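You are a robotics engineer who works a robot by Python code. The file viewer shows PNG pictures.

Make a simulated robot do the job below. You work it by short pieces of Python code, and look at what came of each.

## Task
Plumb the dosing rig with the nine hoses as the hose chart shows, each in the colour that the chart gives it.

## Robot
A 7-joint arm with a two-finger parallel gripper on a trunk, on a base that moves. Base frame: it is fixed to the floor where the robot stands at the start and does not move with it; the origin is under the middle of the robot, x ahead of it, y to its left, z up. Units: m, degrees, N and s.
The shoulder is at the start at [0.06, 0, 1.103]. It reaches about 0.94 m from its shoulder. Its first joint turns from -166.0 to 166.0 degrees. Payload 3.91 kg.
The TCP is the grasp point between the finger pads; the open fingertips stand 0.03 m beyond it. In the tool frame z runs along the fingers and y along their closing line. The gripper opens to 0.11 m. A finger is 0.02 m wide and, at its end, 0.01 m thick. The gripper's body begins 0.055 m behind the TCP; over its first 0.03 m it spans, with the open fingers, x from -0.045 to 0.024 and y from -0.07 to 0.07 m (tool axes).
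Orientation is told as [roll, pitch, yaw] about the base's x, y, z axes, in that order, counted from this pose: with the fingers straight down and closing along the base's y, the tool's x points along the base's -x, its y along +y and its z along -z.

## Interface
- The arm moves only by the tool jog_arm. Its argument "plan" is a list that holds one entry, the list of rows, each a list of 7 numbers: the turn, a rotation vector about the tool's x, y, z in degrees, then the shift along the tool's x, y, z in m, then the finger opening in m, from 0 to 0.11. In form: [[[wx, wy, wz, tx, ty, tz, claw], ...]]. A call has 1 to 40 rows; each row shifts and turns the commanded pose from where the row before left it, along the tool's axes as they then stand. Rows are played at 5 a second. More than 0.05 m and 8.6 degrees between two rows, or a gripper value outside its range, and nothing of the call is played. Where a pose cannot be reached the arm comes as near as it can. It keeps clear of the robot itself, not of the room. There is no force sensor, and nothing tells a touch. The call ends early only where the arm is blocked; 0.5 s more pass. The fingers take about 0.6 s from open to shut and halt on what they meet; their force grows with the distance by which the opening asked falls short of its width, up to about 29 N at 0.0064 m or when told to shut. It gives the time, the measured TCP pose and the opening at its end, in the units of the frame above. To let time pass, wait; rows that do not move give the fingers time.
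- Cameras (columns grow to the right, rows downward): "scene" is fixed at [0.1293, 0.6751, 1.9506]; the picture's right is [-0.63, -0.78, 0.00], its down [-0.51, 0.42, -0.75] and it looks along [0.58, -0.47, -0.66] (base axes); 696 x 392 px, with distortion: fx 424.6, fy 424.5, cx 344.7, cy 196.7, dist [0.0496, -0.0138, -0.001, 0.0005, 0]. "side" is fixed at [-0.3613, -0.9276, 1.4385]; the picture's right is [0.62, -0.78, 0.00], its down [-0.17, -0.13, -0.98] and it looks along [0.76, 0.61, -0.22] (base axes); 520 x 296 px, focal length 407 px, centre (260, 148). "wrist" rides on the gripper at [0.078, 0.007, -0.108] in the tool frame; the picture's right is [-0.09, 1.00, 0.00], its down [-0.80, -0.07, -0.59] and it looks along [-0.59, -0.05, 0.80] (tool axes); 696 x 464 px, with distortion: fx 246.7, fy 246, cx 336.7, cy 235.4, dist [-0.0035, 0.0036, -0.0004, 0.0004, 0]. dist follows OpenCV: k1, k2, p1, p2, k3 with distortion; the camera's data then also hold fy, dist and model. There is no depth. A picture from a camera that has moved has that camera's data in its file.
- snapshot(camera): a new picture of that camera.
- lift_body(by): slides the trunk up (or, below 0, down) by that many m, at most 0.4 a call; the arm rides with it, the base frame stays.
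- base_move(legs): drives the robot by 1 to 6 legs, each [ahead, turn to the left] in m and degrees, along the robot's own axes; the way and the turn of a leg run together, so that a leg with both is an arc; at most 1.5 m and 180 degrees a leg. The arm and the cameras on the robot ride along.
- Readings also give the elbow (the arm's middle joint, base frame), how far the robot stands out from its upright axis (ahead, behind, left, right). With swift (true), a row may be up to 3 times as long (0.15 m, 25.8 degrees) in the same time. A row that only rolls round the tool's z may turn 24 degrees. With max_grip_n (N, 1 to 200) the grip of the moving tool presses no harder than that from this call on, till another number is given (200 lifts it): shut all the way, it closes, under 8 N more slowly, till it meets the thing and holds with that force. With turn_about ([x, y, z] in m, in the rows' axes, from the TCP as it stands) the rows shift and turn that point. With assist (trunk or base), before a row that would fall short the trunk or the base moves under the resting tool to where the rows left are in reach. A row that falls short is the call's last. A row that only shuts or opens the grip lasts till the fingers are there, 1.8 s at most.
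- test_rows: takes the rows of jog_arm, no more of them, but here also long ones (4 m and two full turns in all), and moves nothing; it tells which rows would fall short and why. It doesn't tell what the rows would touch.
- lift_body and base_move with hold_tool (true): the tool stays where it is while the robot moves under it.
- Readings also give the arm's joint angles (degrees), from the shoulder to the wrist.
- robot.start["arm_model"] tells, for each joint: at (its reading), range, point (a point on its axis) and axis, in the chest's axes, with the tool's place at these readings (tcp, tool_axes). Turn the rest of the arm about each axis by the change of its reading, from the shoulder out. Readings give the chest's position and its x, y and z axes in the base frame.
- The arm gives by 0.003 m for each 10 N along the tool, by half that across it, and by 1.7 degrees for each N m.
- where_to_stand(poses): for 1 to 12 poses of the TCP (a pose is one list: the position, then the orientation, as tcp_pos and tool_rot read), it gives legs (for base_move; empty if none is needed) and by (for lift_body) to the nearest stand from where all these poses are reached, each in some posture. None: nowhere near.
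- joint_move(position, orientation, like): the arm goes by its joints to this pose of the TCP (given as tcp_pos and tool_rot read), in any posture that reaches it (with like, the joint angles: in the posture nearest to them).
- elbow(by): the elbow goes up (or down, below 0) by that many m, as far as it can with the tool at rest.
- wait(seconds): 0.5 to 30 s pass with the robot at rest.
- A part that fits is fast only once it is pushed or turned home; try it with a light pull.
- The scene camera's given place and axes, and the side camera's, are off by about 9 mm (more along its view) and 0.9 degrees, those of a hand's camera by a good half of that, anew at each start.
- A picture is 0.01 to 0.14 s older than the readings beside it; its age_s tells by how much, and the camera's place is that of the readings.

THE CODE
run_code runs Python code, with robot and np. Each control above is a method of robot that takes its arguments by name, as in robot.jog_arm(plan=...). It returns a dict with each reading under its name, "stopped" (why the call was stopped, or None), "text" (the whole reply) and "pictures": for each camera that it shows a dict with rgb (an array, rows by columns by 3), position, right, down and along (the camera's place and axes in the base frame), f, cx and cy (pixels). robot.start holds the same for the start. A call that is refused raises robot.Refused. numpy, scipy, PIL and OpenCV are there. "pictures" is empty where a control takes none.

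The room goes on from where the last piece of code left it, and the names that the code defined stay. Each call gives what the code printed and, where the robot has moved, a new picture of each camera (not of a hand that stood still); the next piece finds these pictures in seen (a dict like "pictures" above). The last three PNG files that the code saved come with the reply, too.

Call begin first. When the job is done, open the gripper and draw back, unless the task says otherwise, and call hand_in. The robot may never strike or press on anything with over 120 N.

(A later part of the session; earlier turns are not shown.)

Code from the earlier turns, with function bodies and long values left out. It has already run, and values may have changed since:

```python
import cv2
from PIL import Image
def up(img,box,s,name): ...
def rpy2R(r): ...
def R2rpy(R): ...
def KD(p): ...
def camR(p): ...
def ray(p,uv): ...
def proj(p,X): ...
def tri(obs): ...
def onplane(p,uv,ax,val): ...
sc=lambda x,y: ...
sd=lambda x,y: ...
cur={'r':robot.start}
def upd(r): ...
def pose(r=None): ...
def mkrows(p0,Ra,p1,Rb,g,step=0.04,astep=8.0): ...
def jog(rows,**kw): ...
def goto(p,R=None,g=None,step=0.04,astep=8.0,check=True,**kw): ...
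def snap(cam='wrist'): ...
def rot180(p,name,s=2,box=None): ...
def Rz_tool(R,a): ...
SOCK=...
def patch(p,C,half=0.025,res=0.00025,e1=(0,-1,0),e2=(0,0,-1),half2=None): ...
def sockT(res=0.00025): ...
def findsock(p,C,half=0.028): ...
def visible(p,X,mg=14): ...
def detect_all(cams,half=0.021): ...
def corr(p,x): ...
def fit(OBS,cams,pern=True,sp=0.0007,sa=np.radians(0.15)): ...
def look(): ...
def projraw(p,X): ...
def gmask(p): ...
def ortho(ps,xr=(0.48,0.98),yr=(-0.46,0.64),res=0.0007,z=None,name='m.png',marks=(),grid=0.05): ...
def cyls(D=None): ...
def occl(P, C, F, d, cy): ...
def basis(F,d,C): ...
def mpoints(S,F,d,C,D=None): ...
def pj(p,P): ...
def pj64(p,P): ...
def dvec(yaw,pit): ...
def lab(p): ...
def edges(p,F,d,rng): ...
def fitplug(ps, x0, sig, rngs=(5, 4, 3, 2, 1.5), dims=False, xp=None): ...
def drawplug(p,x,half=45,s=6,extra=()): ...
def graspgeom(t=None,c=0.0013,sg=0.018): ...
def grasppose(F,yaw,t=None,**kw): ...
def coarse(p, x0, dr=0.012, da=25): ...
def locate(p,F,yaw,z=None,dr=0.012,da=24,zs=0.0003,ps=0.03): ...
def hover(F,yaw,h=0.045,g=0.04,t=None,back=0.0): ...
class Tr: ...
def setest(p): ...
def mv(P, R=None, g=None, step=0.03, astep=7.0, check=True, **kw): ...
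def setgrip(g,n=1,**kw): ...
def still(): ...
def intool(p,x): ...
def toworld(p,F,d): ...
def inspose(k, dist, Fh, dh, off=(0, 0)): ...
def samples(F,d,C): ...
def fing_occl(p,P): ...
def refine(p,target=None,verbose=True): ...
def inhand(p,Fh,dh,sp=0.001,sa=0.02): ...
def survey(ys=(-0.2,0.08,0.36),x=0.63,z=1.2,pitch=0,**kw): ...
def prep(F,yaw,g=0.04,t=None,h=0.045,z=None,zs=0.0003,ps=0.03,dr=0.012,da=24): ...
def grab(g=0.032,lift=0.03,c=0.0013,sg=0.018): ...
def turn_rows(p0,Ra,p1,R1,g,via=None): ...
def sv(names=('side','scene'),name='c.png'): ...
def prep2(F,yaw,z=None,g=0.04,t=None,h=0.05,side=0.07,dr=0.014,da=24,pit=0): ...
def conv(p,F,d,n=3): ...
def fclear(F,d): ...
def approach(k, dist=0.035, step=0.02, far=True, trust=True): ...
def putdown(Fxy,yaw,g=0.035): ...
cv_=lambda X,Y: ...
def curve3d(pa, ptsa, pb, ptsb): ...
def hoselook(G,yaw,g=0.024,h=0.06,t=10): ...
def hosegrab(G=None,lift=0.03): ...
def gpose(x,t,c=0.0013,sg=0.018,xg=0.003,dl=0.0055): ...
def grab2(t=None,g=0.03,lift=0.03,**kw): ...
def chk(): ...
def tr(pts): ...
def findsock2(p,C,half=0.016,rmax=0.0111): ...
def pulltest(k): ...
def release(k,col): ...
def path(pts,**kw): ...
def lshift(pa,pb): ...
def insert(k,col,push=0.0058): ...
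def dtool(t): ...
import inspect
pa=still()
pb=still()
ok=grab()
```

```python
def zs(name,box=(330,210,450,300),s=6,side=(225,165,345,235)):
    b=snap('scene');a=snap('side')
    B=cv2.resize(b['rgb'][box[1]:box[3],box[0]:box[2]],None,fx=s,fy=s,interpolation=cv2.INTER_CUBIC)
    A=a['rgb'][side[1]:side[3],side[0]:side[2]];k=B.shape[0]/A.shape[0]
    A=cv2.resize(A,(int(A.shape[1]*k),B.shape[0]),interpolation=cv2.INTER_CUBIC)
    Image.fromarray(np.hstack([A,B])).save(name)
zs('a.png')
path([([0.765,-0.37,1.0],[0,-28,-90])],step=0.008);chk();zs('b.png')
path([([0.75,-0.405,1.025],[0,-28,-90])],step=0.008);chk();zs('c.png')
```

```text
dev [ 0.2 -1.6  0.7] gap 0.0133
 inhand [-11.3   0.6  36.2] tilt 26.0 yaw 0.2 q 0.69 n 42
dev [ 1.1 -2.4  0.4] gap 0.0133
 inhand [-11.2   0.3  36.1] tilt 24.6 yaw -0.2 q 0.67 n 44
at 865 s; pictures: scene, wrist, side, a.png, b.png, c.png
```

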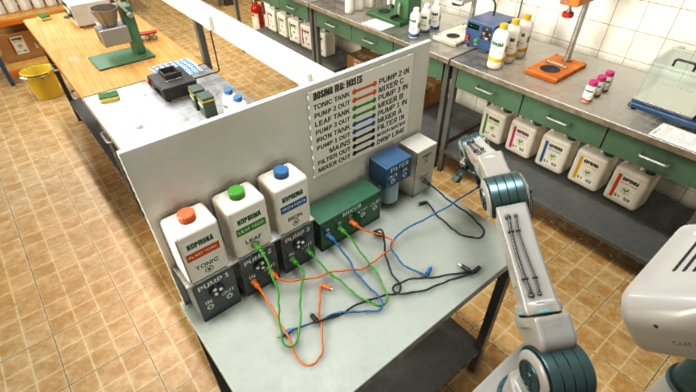

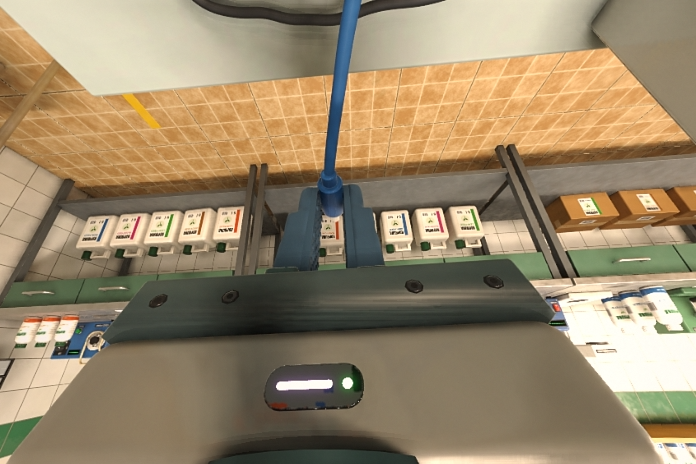

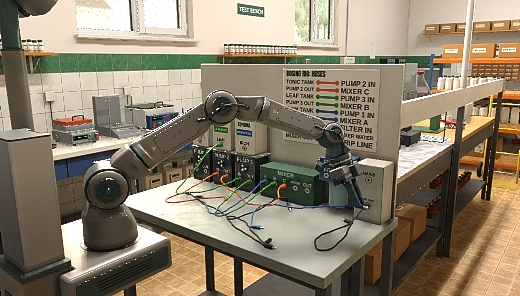

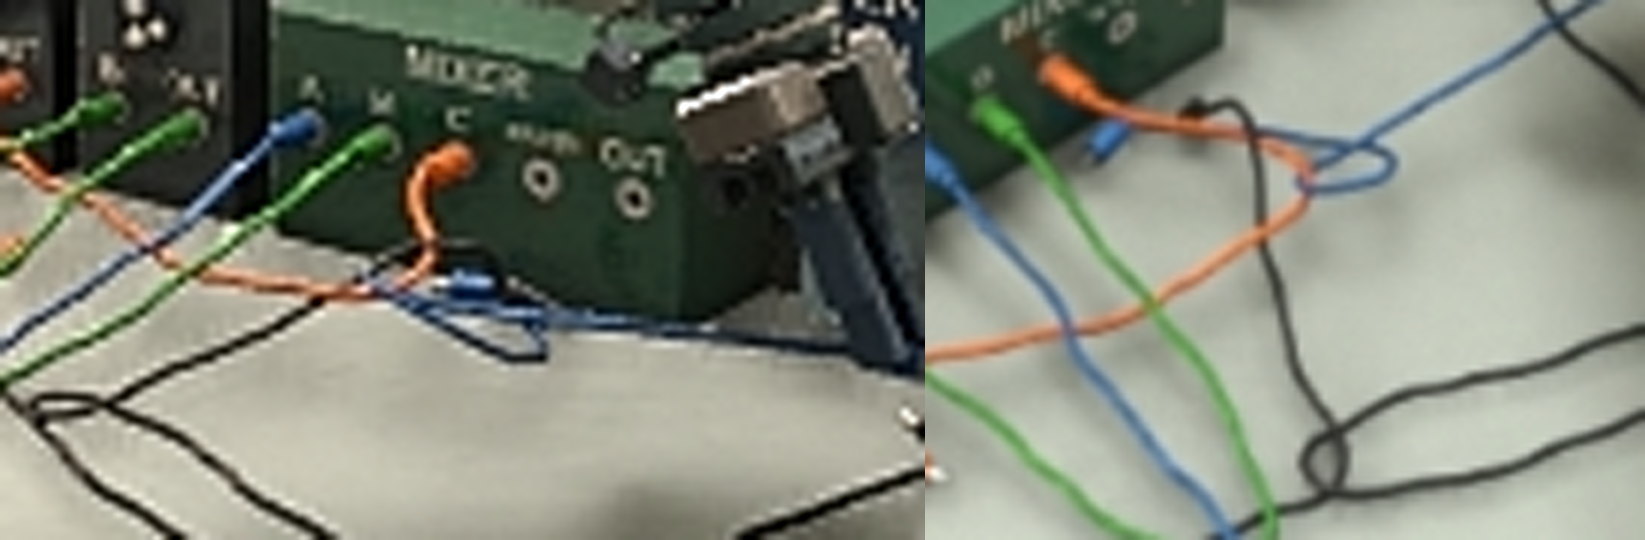

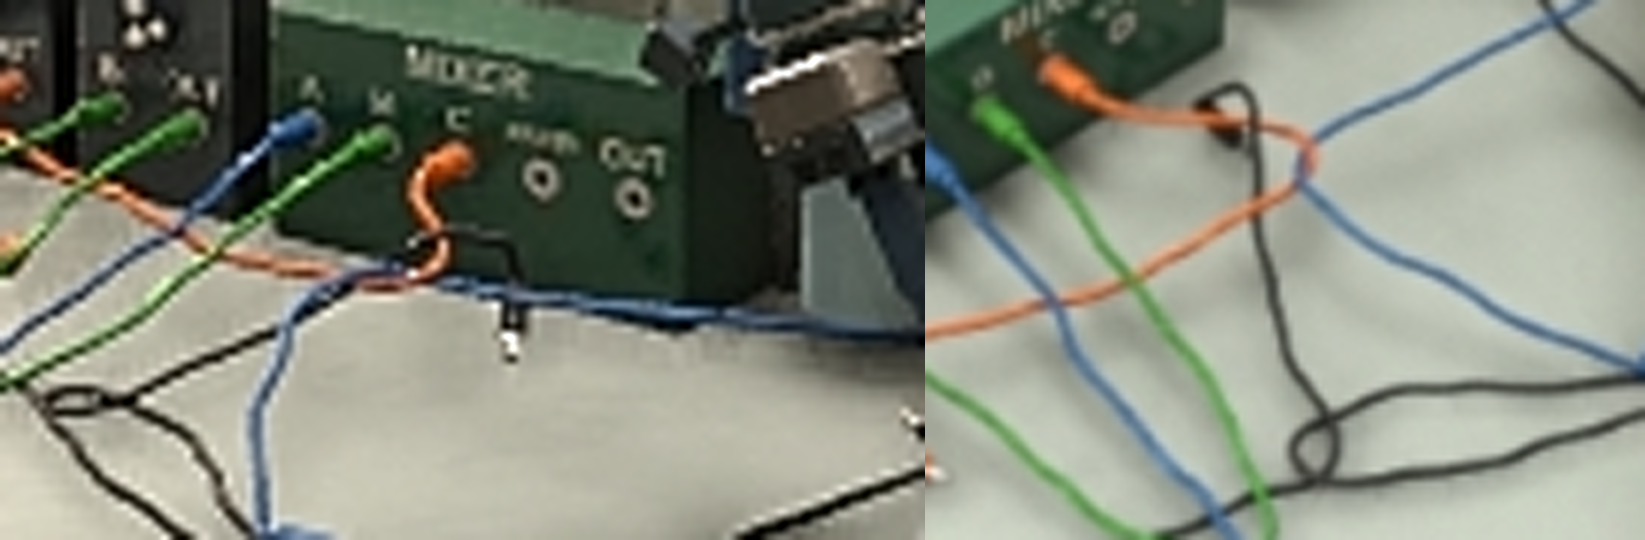

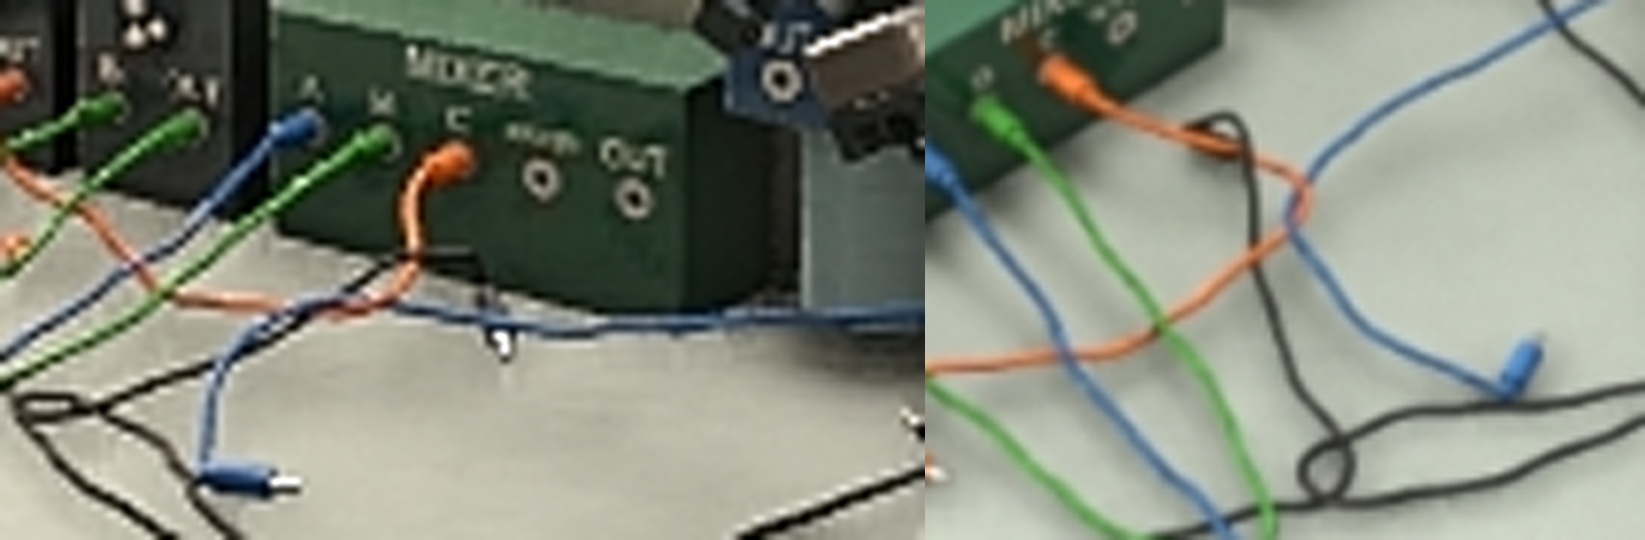

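```python
path([([0.75,-0.44,1.10],[0,-35,-90])],step=0.012);chk();zs('a.png')
path([([0.75,-0.46,1.18],[0,-40,-90])],step=0.012);chk();zs('b.png')
path([([0.75,-0.46,1.25],[0,-45,-90])],step=0.012);chk();zs('c.png')
```

```text
dev [ 1.5 -2.7 -0.7] gap 0.0133
 inhand [-11.2   0.5  35.9] tilt 24.6 yaw -0.1 q 0.78 n 44
dev [ 1.5 -3.8 -1. ] gap 0.0133
 inhand [-11.2   0.5  36. ] tilt 24.8 yaw 0.1 q 0.79 n 42
dev [ 0.6 -2.9 -1.4] gap 0.0133
 inhand [-11.5   0.4  36.5] tilt 25.4 yaw -0.2 q 0.83 n 42
at 875 s; pictures: scene, wrist, side, a.png, b.png, c.png
```

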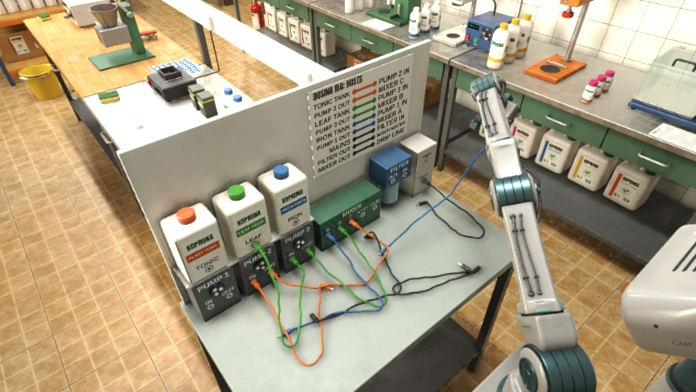

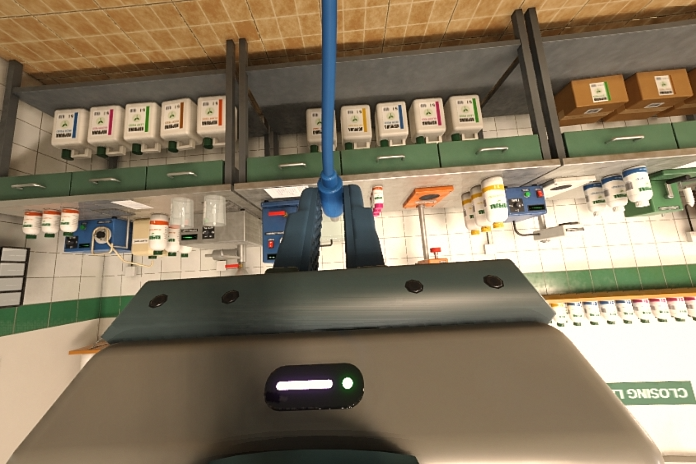

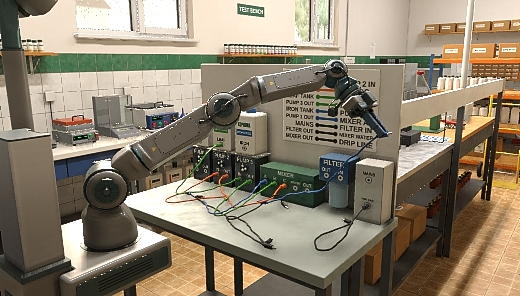

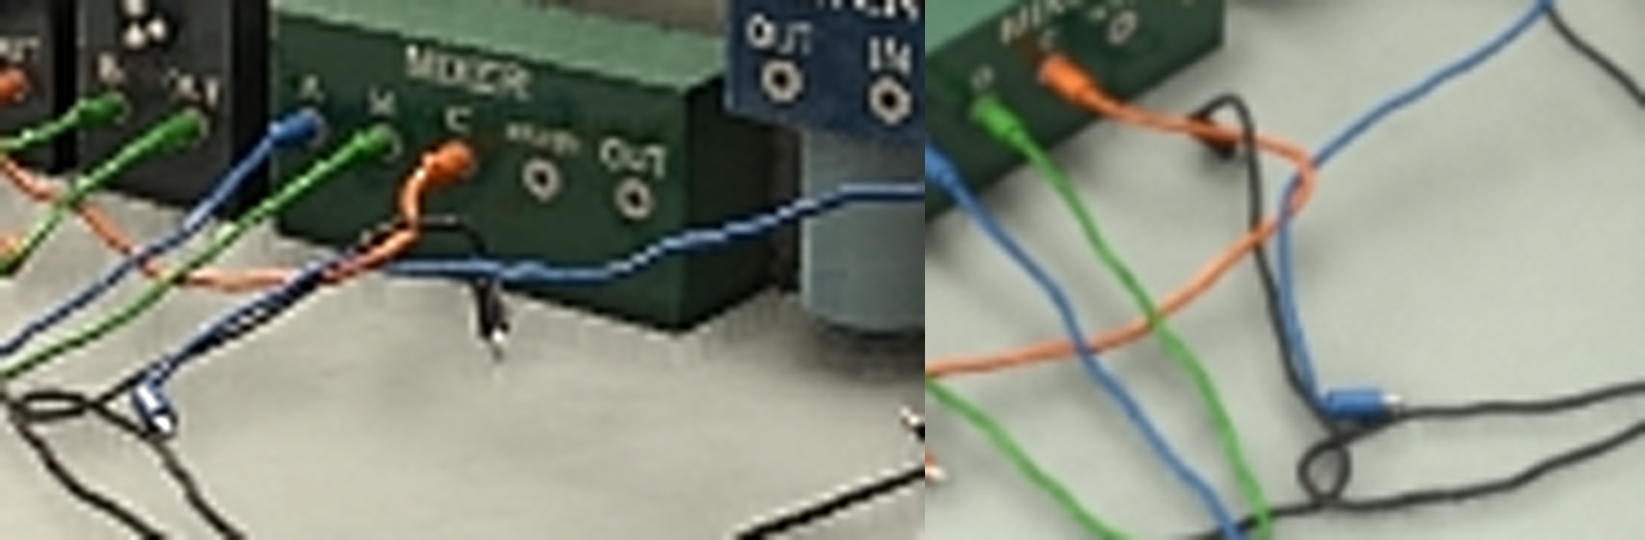

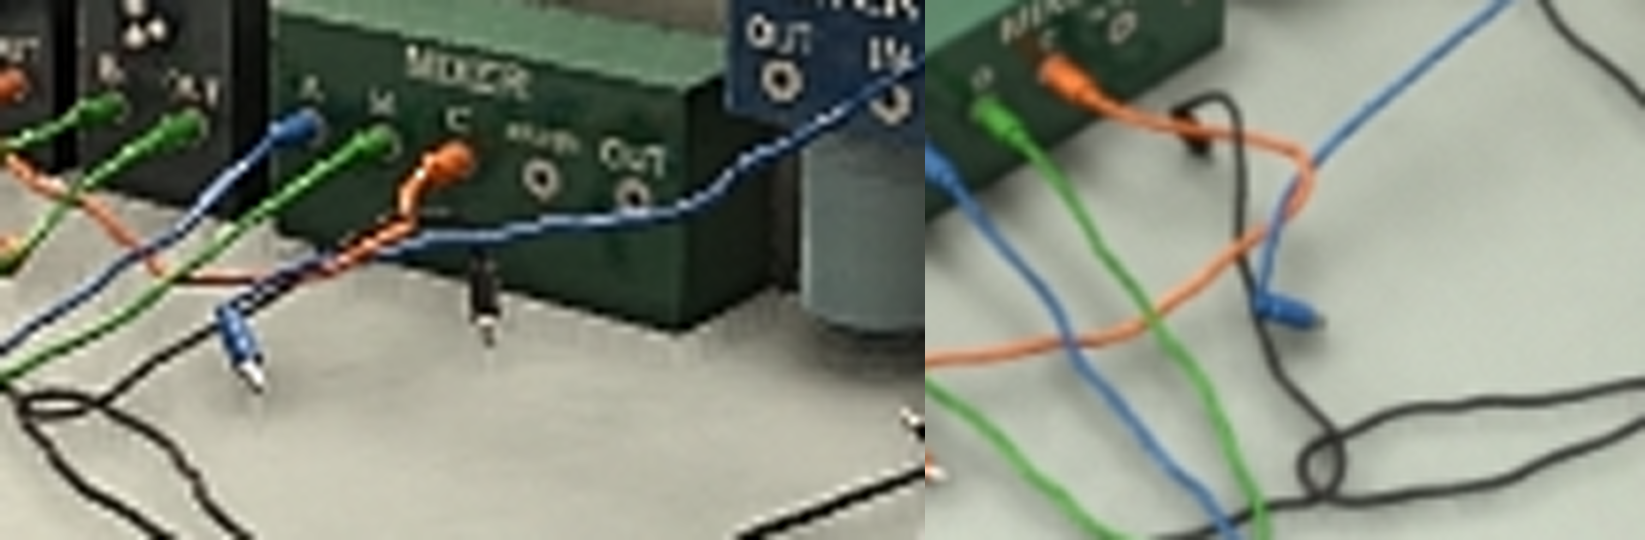

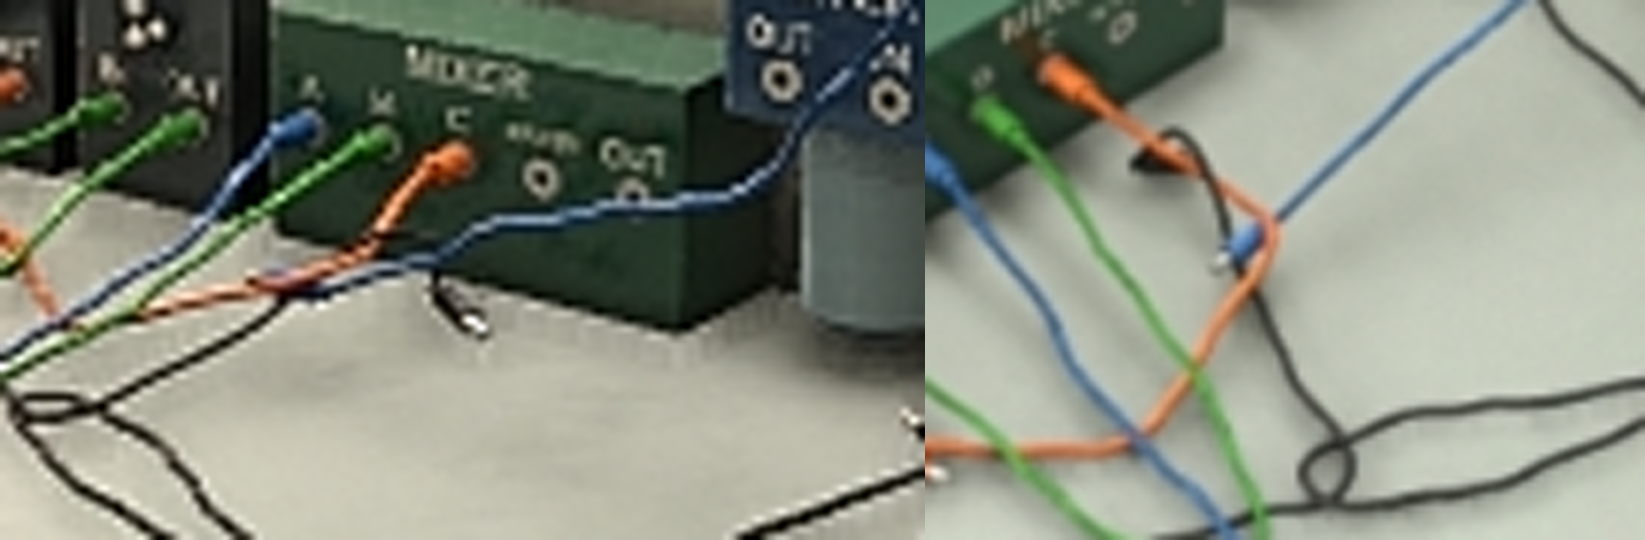

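```python
pts=[([0.75,-0.44,1.31],[0,-48,-90]),([0.74,-0.40,1.38],[0,-50,-85])]
print(tr(pts))
path(pts[:1],step=0.012);chk();zs('a.png')
path(pts[1:],step=0.012);chk();sv(name='b.png')
```

```text
would fall short: row 1 (row 1: the arm is stretched; short by 0.022 m and 1.0 degrees; another posture of the arm reaches the last pose; with assist the robot looks for a place from which the rows are in reach)
Traceback (most recent call last):
  File "code97", line 3, in <module>
    path(pts[:1],step=0.012);chk();zs('a.png')
    ~~~~^^^^^^^^^^^^^^^^^^^^
  File "code72", line 4, in path
    _path(pts,**kw)
    ~~~~~^^^^^^^^^^
  File "code28", line 11, in path
    p=look();setest(p);raise RuntimeError('reach(%d): '%i+t)
                       ^^^^^^^^^^^^^^^^^^^^^^^^^^^^^^^^^^^^^
RuntimeError: reach(0): would fall short: row 5 (row 5: the arm is stretched; short by 0.011 m and 1.0 degrees; the last pose is in reach with the trunk moved by 0.05 m; with assist the robot looks for a place from which the rows are in reach)
at 877 s; pictures: scene, wrist, side
```

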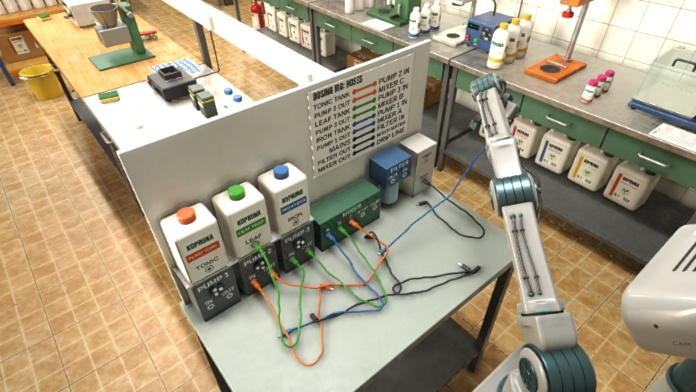

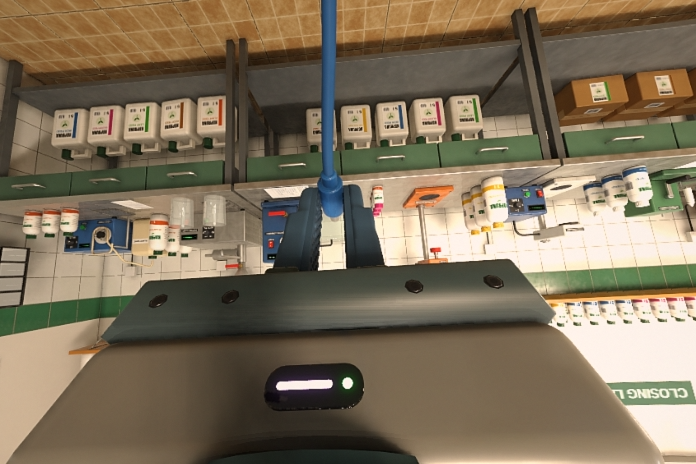

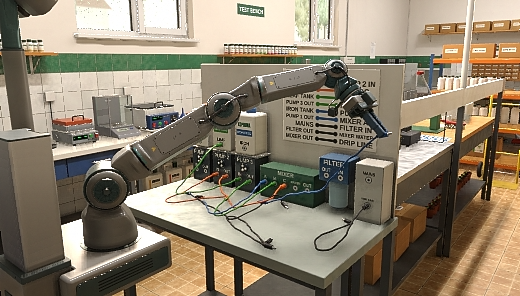

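```python
pts=[([0.72,-0.43,1.31],[0,-50,-80]),([0.71,-0.39,1.38],[0,-54,-72])]
t=tr(pts);print(t)
if 'every row' in t:
    path(pts[:1],step=0.012);chk();zs('a.png')
    path(pts[1:],step=0.012);chk();sv(name='b.png')
```

```text
every row is in reach
dev [ 0.3 -0.1  0.2] gap 0.0133
 inhand [-11.5   0.4  36.6] tilt 25.8 yaw -0.3 q 0.93 n 42
dev [ 0.1 -0.4  1.6] gap 0.0133
 inhand [-11.6   0.4  36.6] tilt 25.6 yaw -0.0 q 0.95 n 42
at 883 s; pictures: scene, wrist, side, a.png, b.png
```

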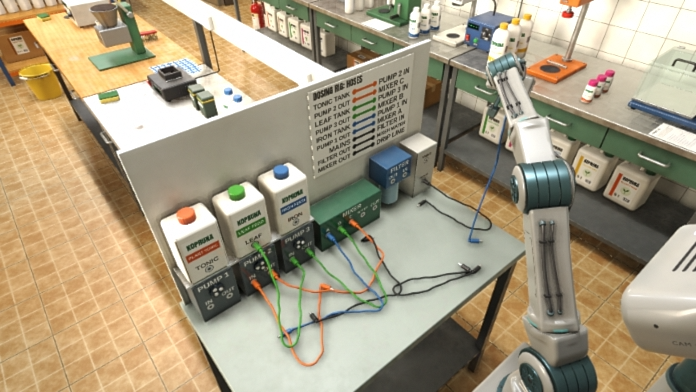

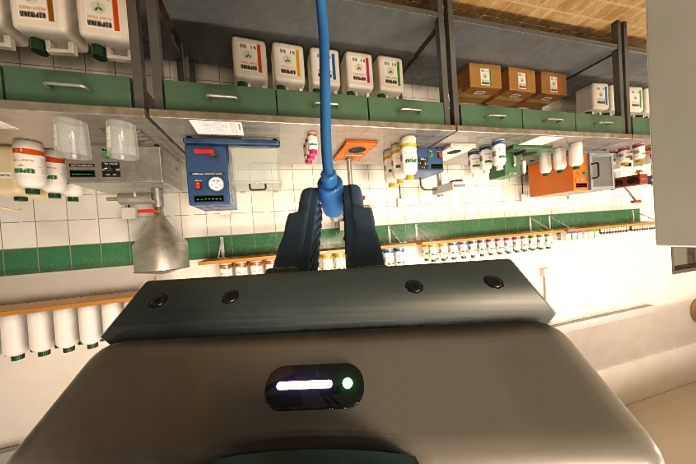

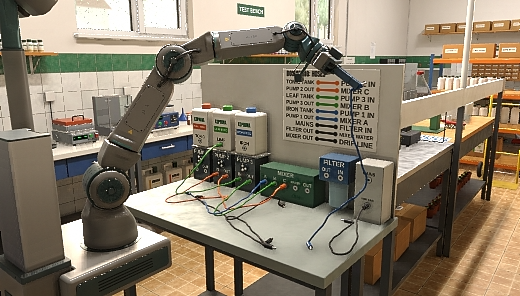

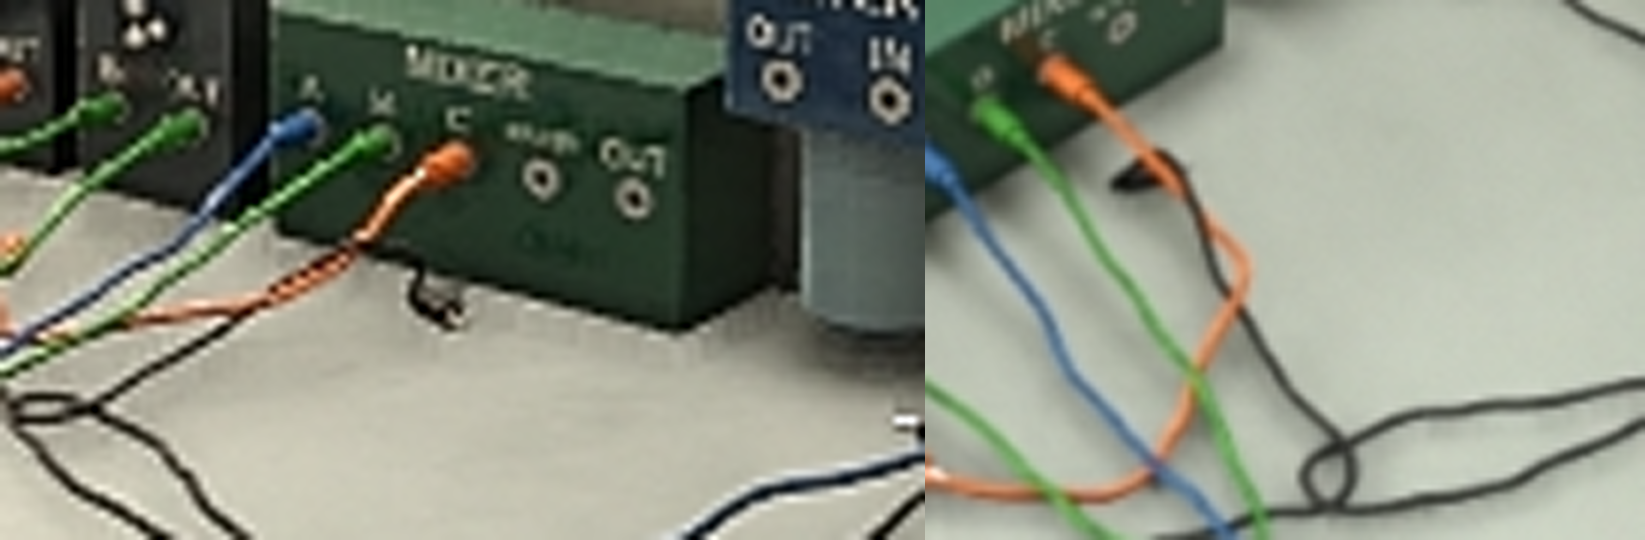

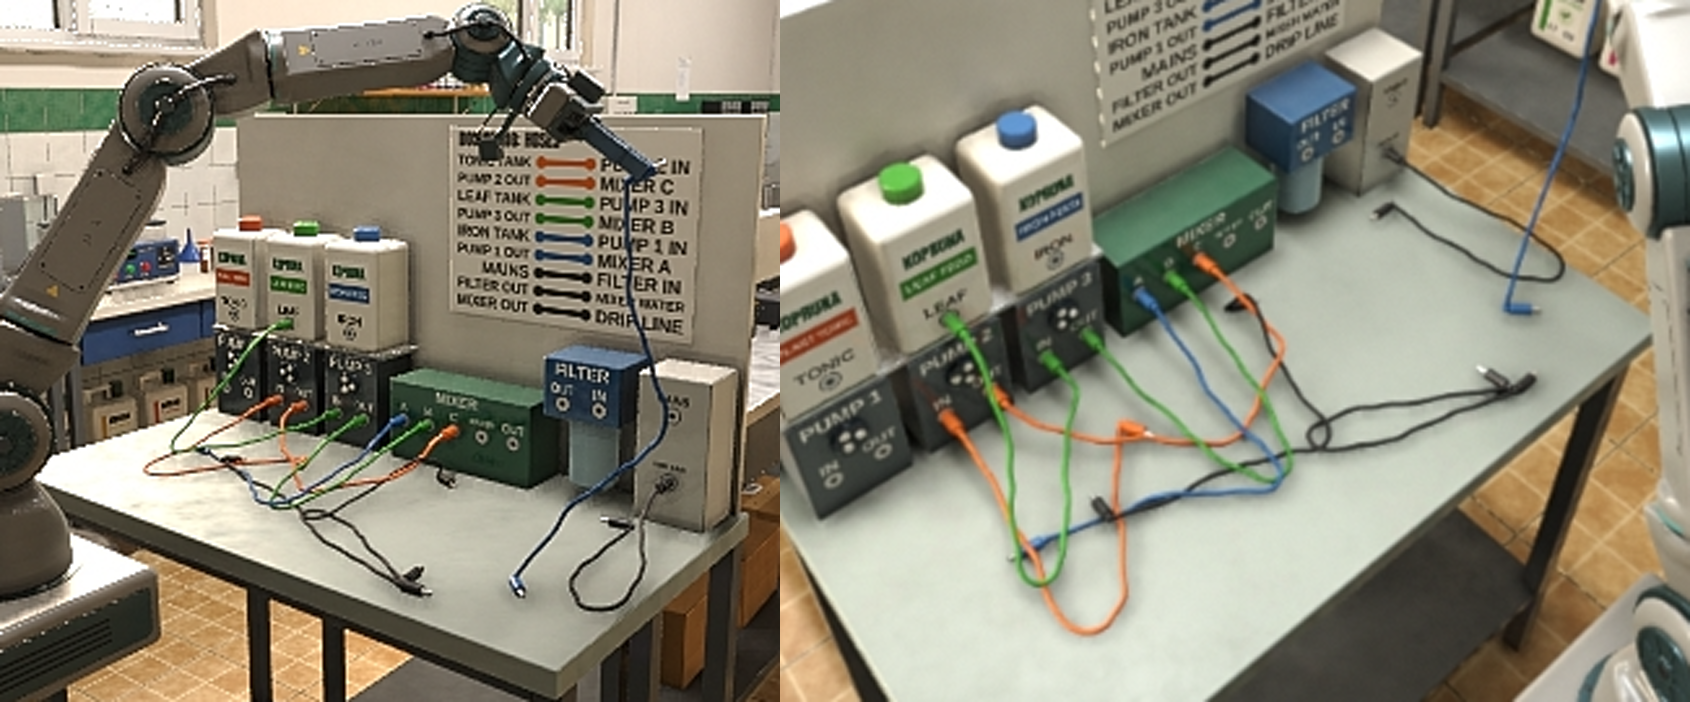

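```python
pts=[([0.72,-0.33,1.47],[0,-58,-60]),([0.74,-0.15,1.55],[0,-58,-35]),([0.74,0.12,1.55],[0,-55,0])]
t=tr(pts);print(t)
if 'every row' in t:
    path(pts,step=0.025);chk();sv(name='a.png')
    r=robot.base_move(legs=[[0.075,0]]);cur['r']=r;print(r['text']);setest(still());sv(name='b.png')
```

```text
every row is in reach
dev [ 4.  -0.7 -0.1] gap 0.0133
 inhand [-11.5   0.2  35.8] tilt 24.4 yaw -0.0 q 0.70 n 45
t: 894.9
tcp_pos: [0.8182, 0.1207, 1.5489]
tool_rot: [-0.4, -55.2, 0.3]
finger_gap: 0.0133
joint angles: [-2.9, 4.5, 4.3, 59.8, -7.1, 60.9, 7.2]
elbow: [0.3544, 0.084, 1.4784]
trunk travel left (down, up): [-0.549, 0.061]
robot x, y, heading: [0.2299, 0.0806, 0.1]
stands out: [0.622, 0.251, 0.258, 0.258]
chest position: [0.2272, 0.0768, 1.104]
chest axes: [[1.0, -0.0004, 0.0001], [0.0004, 1.0, -0.0001], [-0.0001, 0.0001, 1.0]]
at 896 s; pictures: scene, wrist, side, a.png, b.png
```

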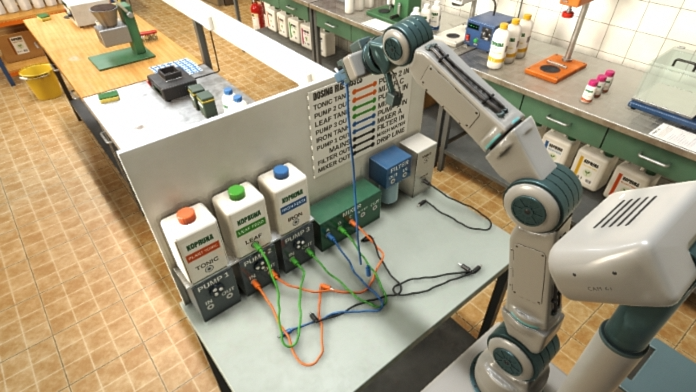

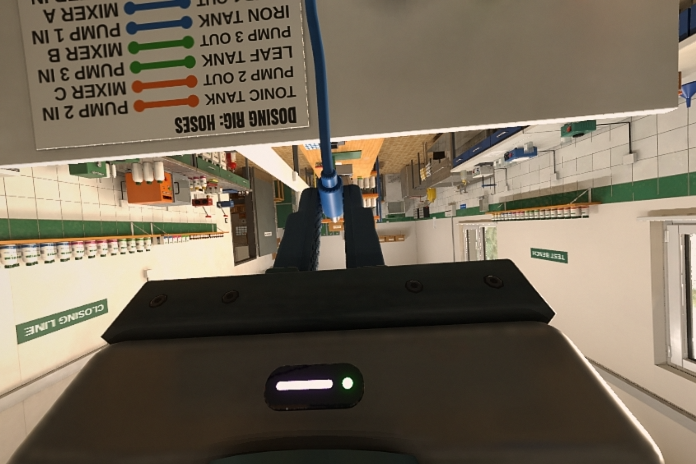

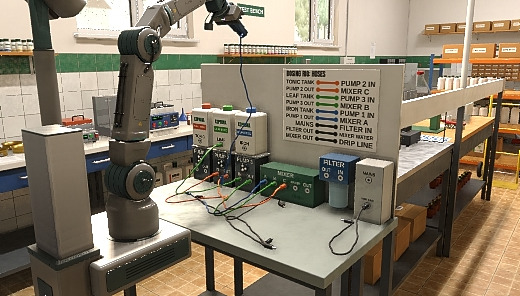

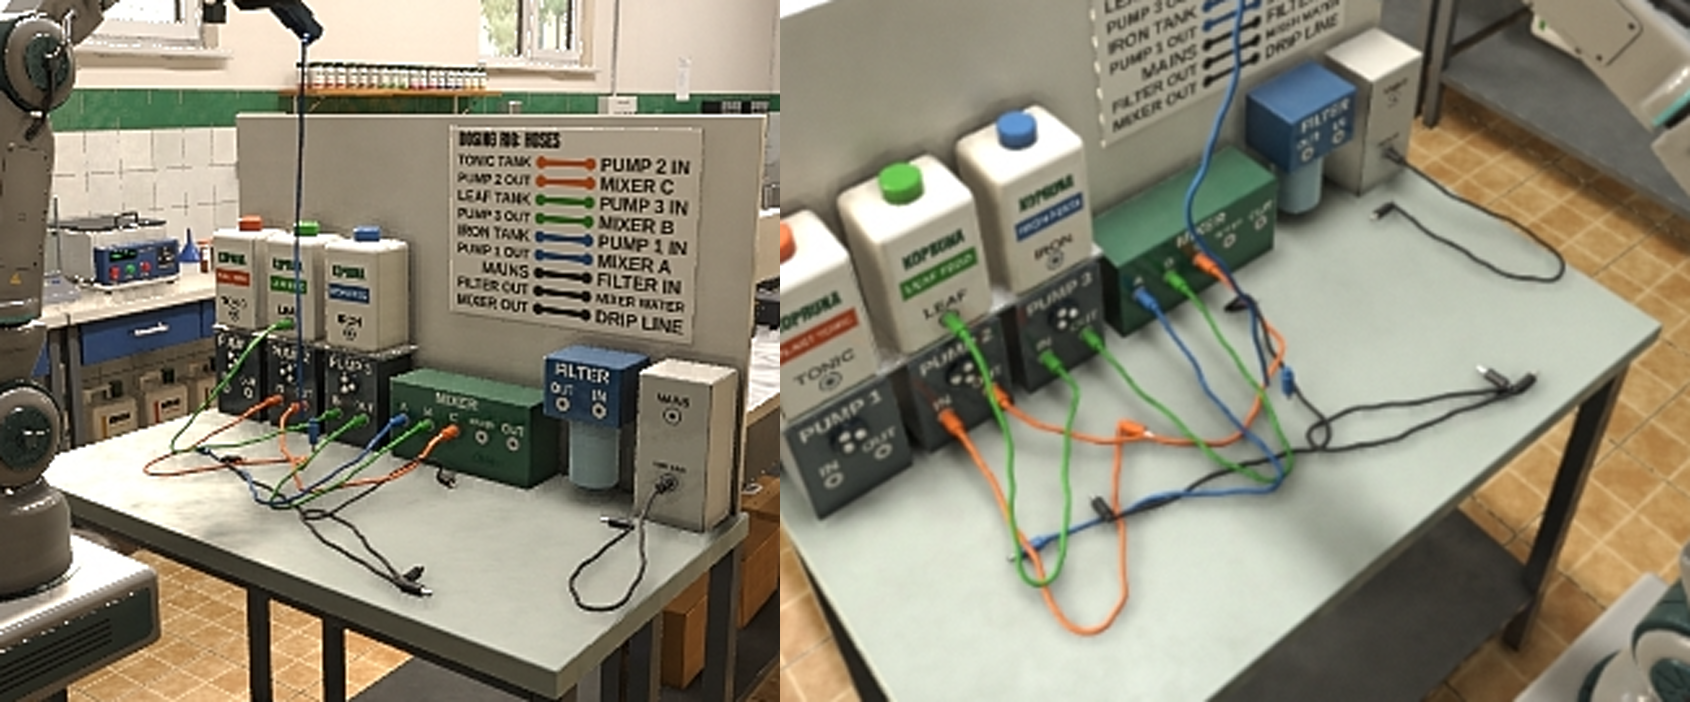

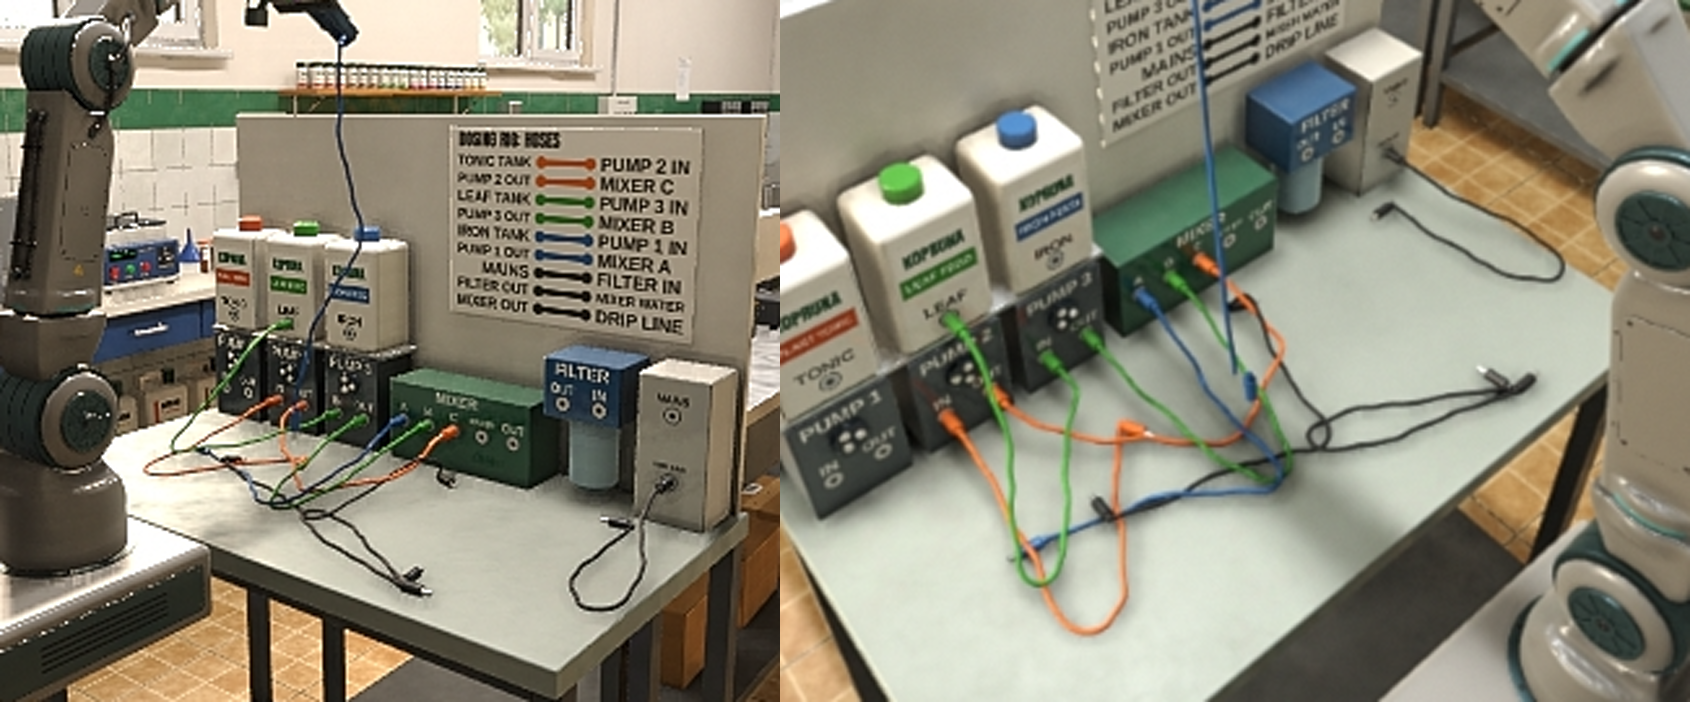

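```python
pts=[([0.72,0.22,1.52],[0,-42,20]),([0.70,0.30,1.44],[0,-38,45]),([0.68,0.42,1.36],[0,-35,55])]
t=tr(pts);print(t)
if 'every row' in t:
    path(pts[:1],step=0.02);robot.wait(seconds=1.0);sv(name='a.png')
    print(cur['r']['joint angles'])
```

```text
every row is in reach
[-7.6, -2.7, 9.3, 66.9, 2.6, 73.8, -2.9]
at 902 s; pictures: scene, wrist, side, a.png
```

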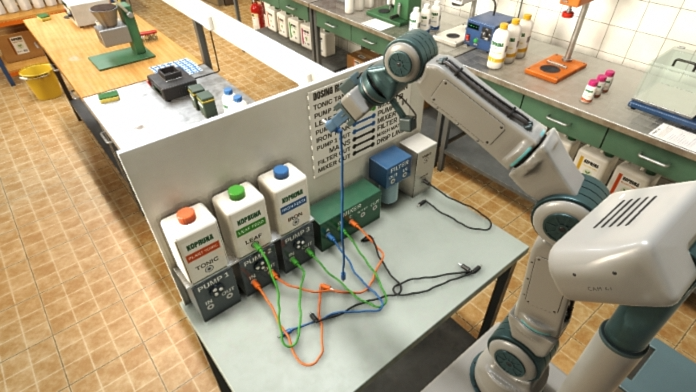

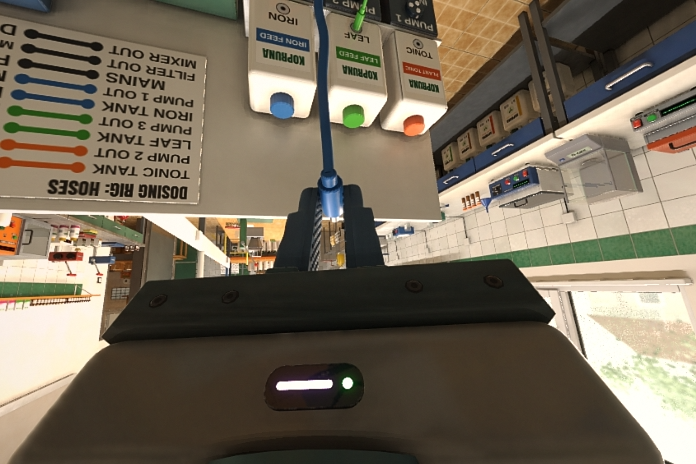

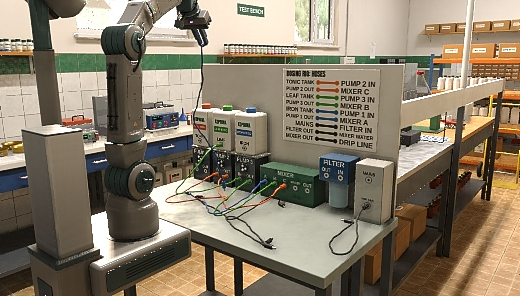

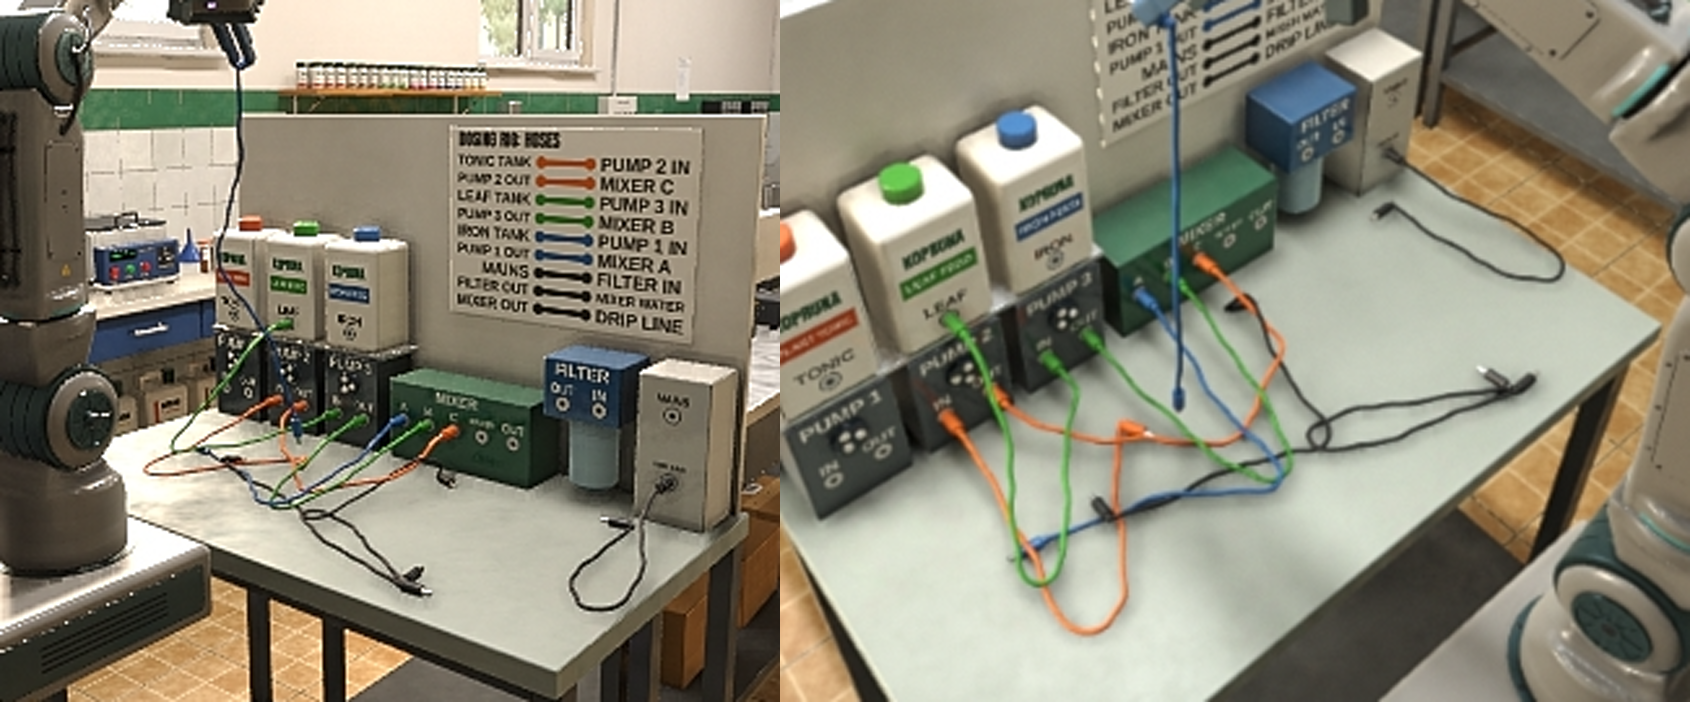

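```python
pts=[([0.66,0.36,1.51],[0,-35,40])]
t=tr(pts);print(t)
if 'every row' in t:
    path(pts[:1],step=0.02);robot.wait(seconds=2.0);sv(name='a.png')
    print(cur['r']['joint angles'])
```

```text
every row is in reach
[-18.2, 3.4, 20.0, 59.1, 0.2, 82.6, -2.3]
at 909 s; pictures: scene, wrist, side, a.png
```

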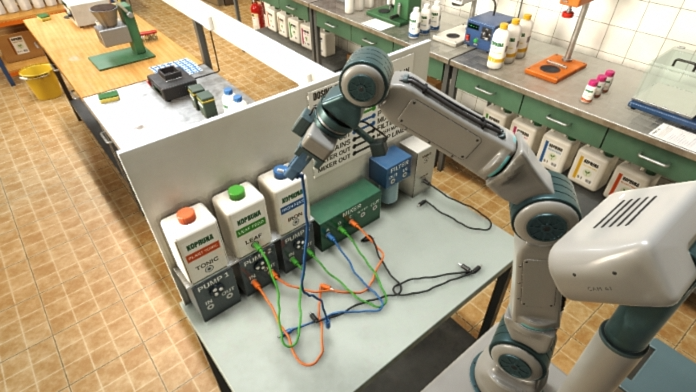

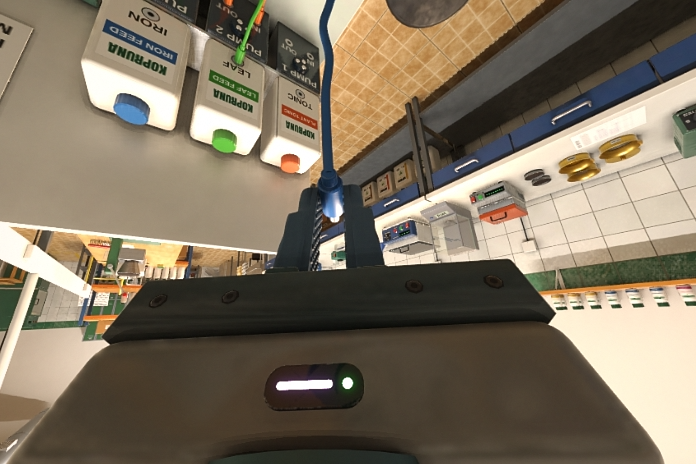

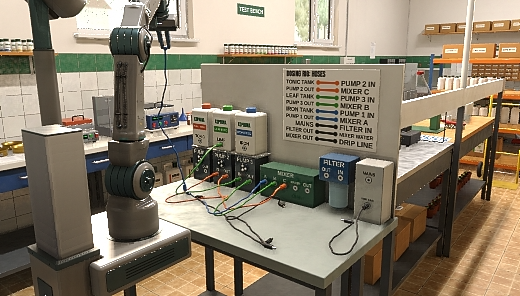

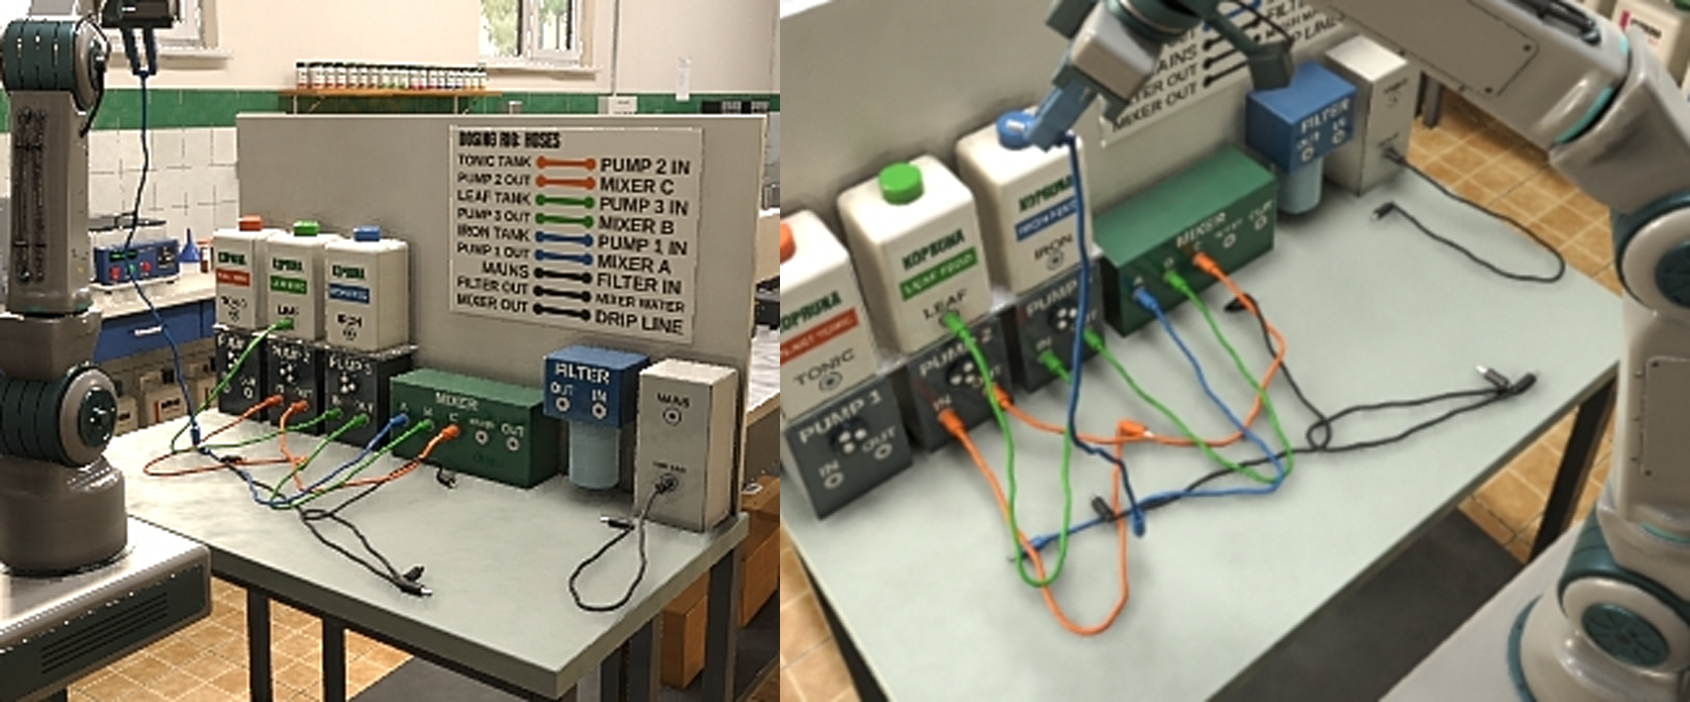

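```python
def svtri(a_xy,b_xy):
    a=snap('side');b=snap('scene')
    ua=(110+(a_xy[0]+0.5)/2.6-0.5,20+(a_xy[1]+0.5)/2.6-0.5);ub=(190+(b_xy[0]-780+0.5)/2.6-0.5,122+(b_xy[1]+0.5)/2.6-0.5)
    return tri([(a,ua),(b,ub)])
print(svtri((197,446),(1139,534)))
print(svtri((132,275),(1076,442)))
print(svtri((147,75),(1070,138)))
print('known p2in plug',svtri((275,402),(945,413)),SOCK['p2in'])
```

```text
(array([0.6729, 0.2978, 0.9026]), [0.012993016633513417, 0.012993016633513418])
(array([0.6366, 0.3834, 1.1711]), [0.008814326257008466, 0.008814326257008016])
(array([0.6596, 0.3484, 1.4687]), [0.0064358441098336635, 0.006435844109833725])
known p2in plug (array([0.9374, 0.3814, 0.9021]), [0.007066298110241128, 0.007066298110241189]) [0.9521 0.3914 0.9158]
at 911 s; pictures: none, as the robot has not moved
```

```python
pts=[([0.625,0.34,1.50],[0,-25,45]),([0.62,0.36,1.44],[0,-25,50]),([0.61,0.44,1.37],[0,-25,55]),([0.62,0.51,1.27],[0,-25,50])]
t=tr(pts);print(t)
if 'every row' in t:
    path(pts[:2],step=0.015);sv(name='a.png');print(cur['r']['joint angles'])
    path(pts[2:],step=0.02);sv(name='b.png')
```

```text
every row is in reach
[-17.5, -1.2, 19.9, 73.8, 5.7, 83.1, -12.0]
at 917 s; pictures: scene, wrist, side, a.png, b.png
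```

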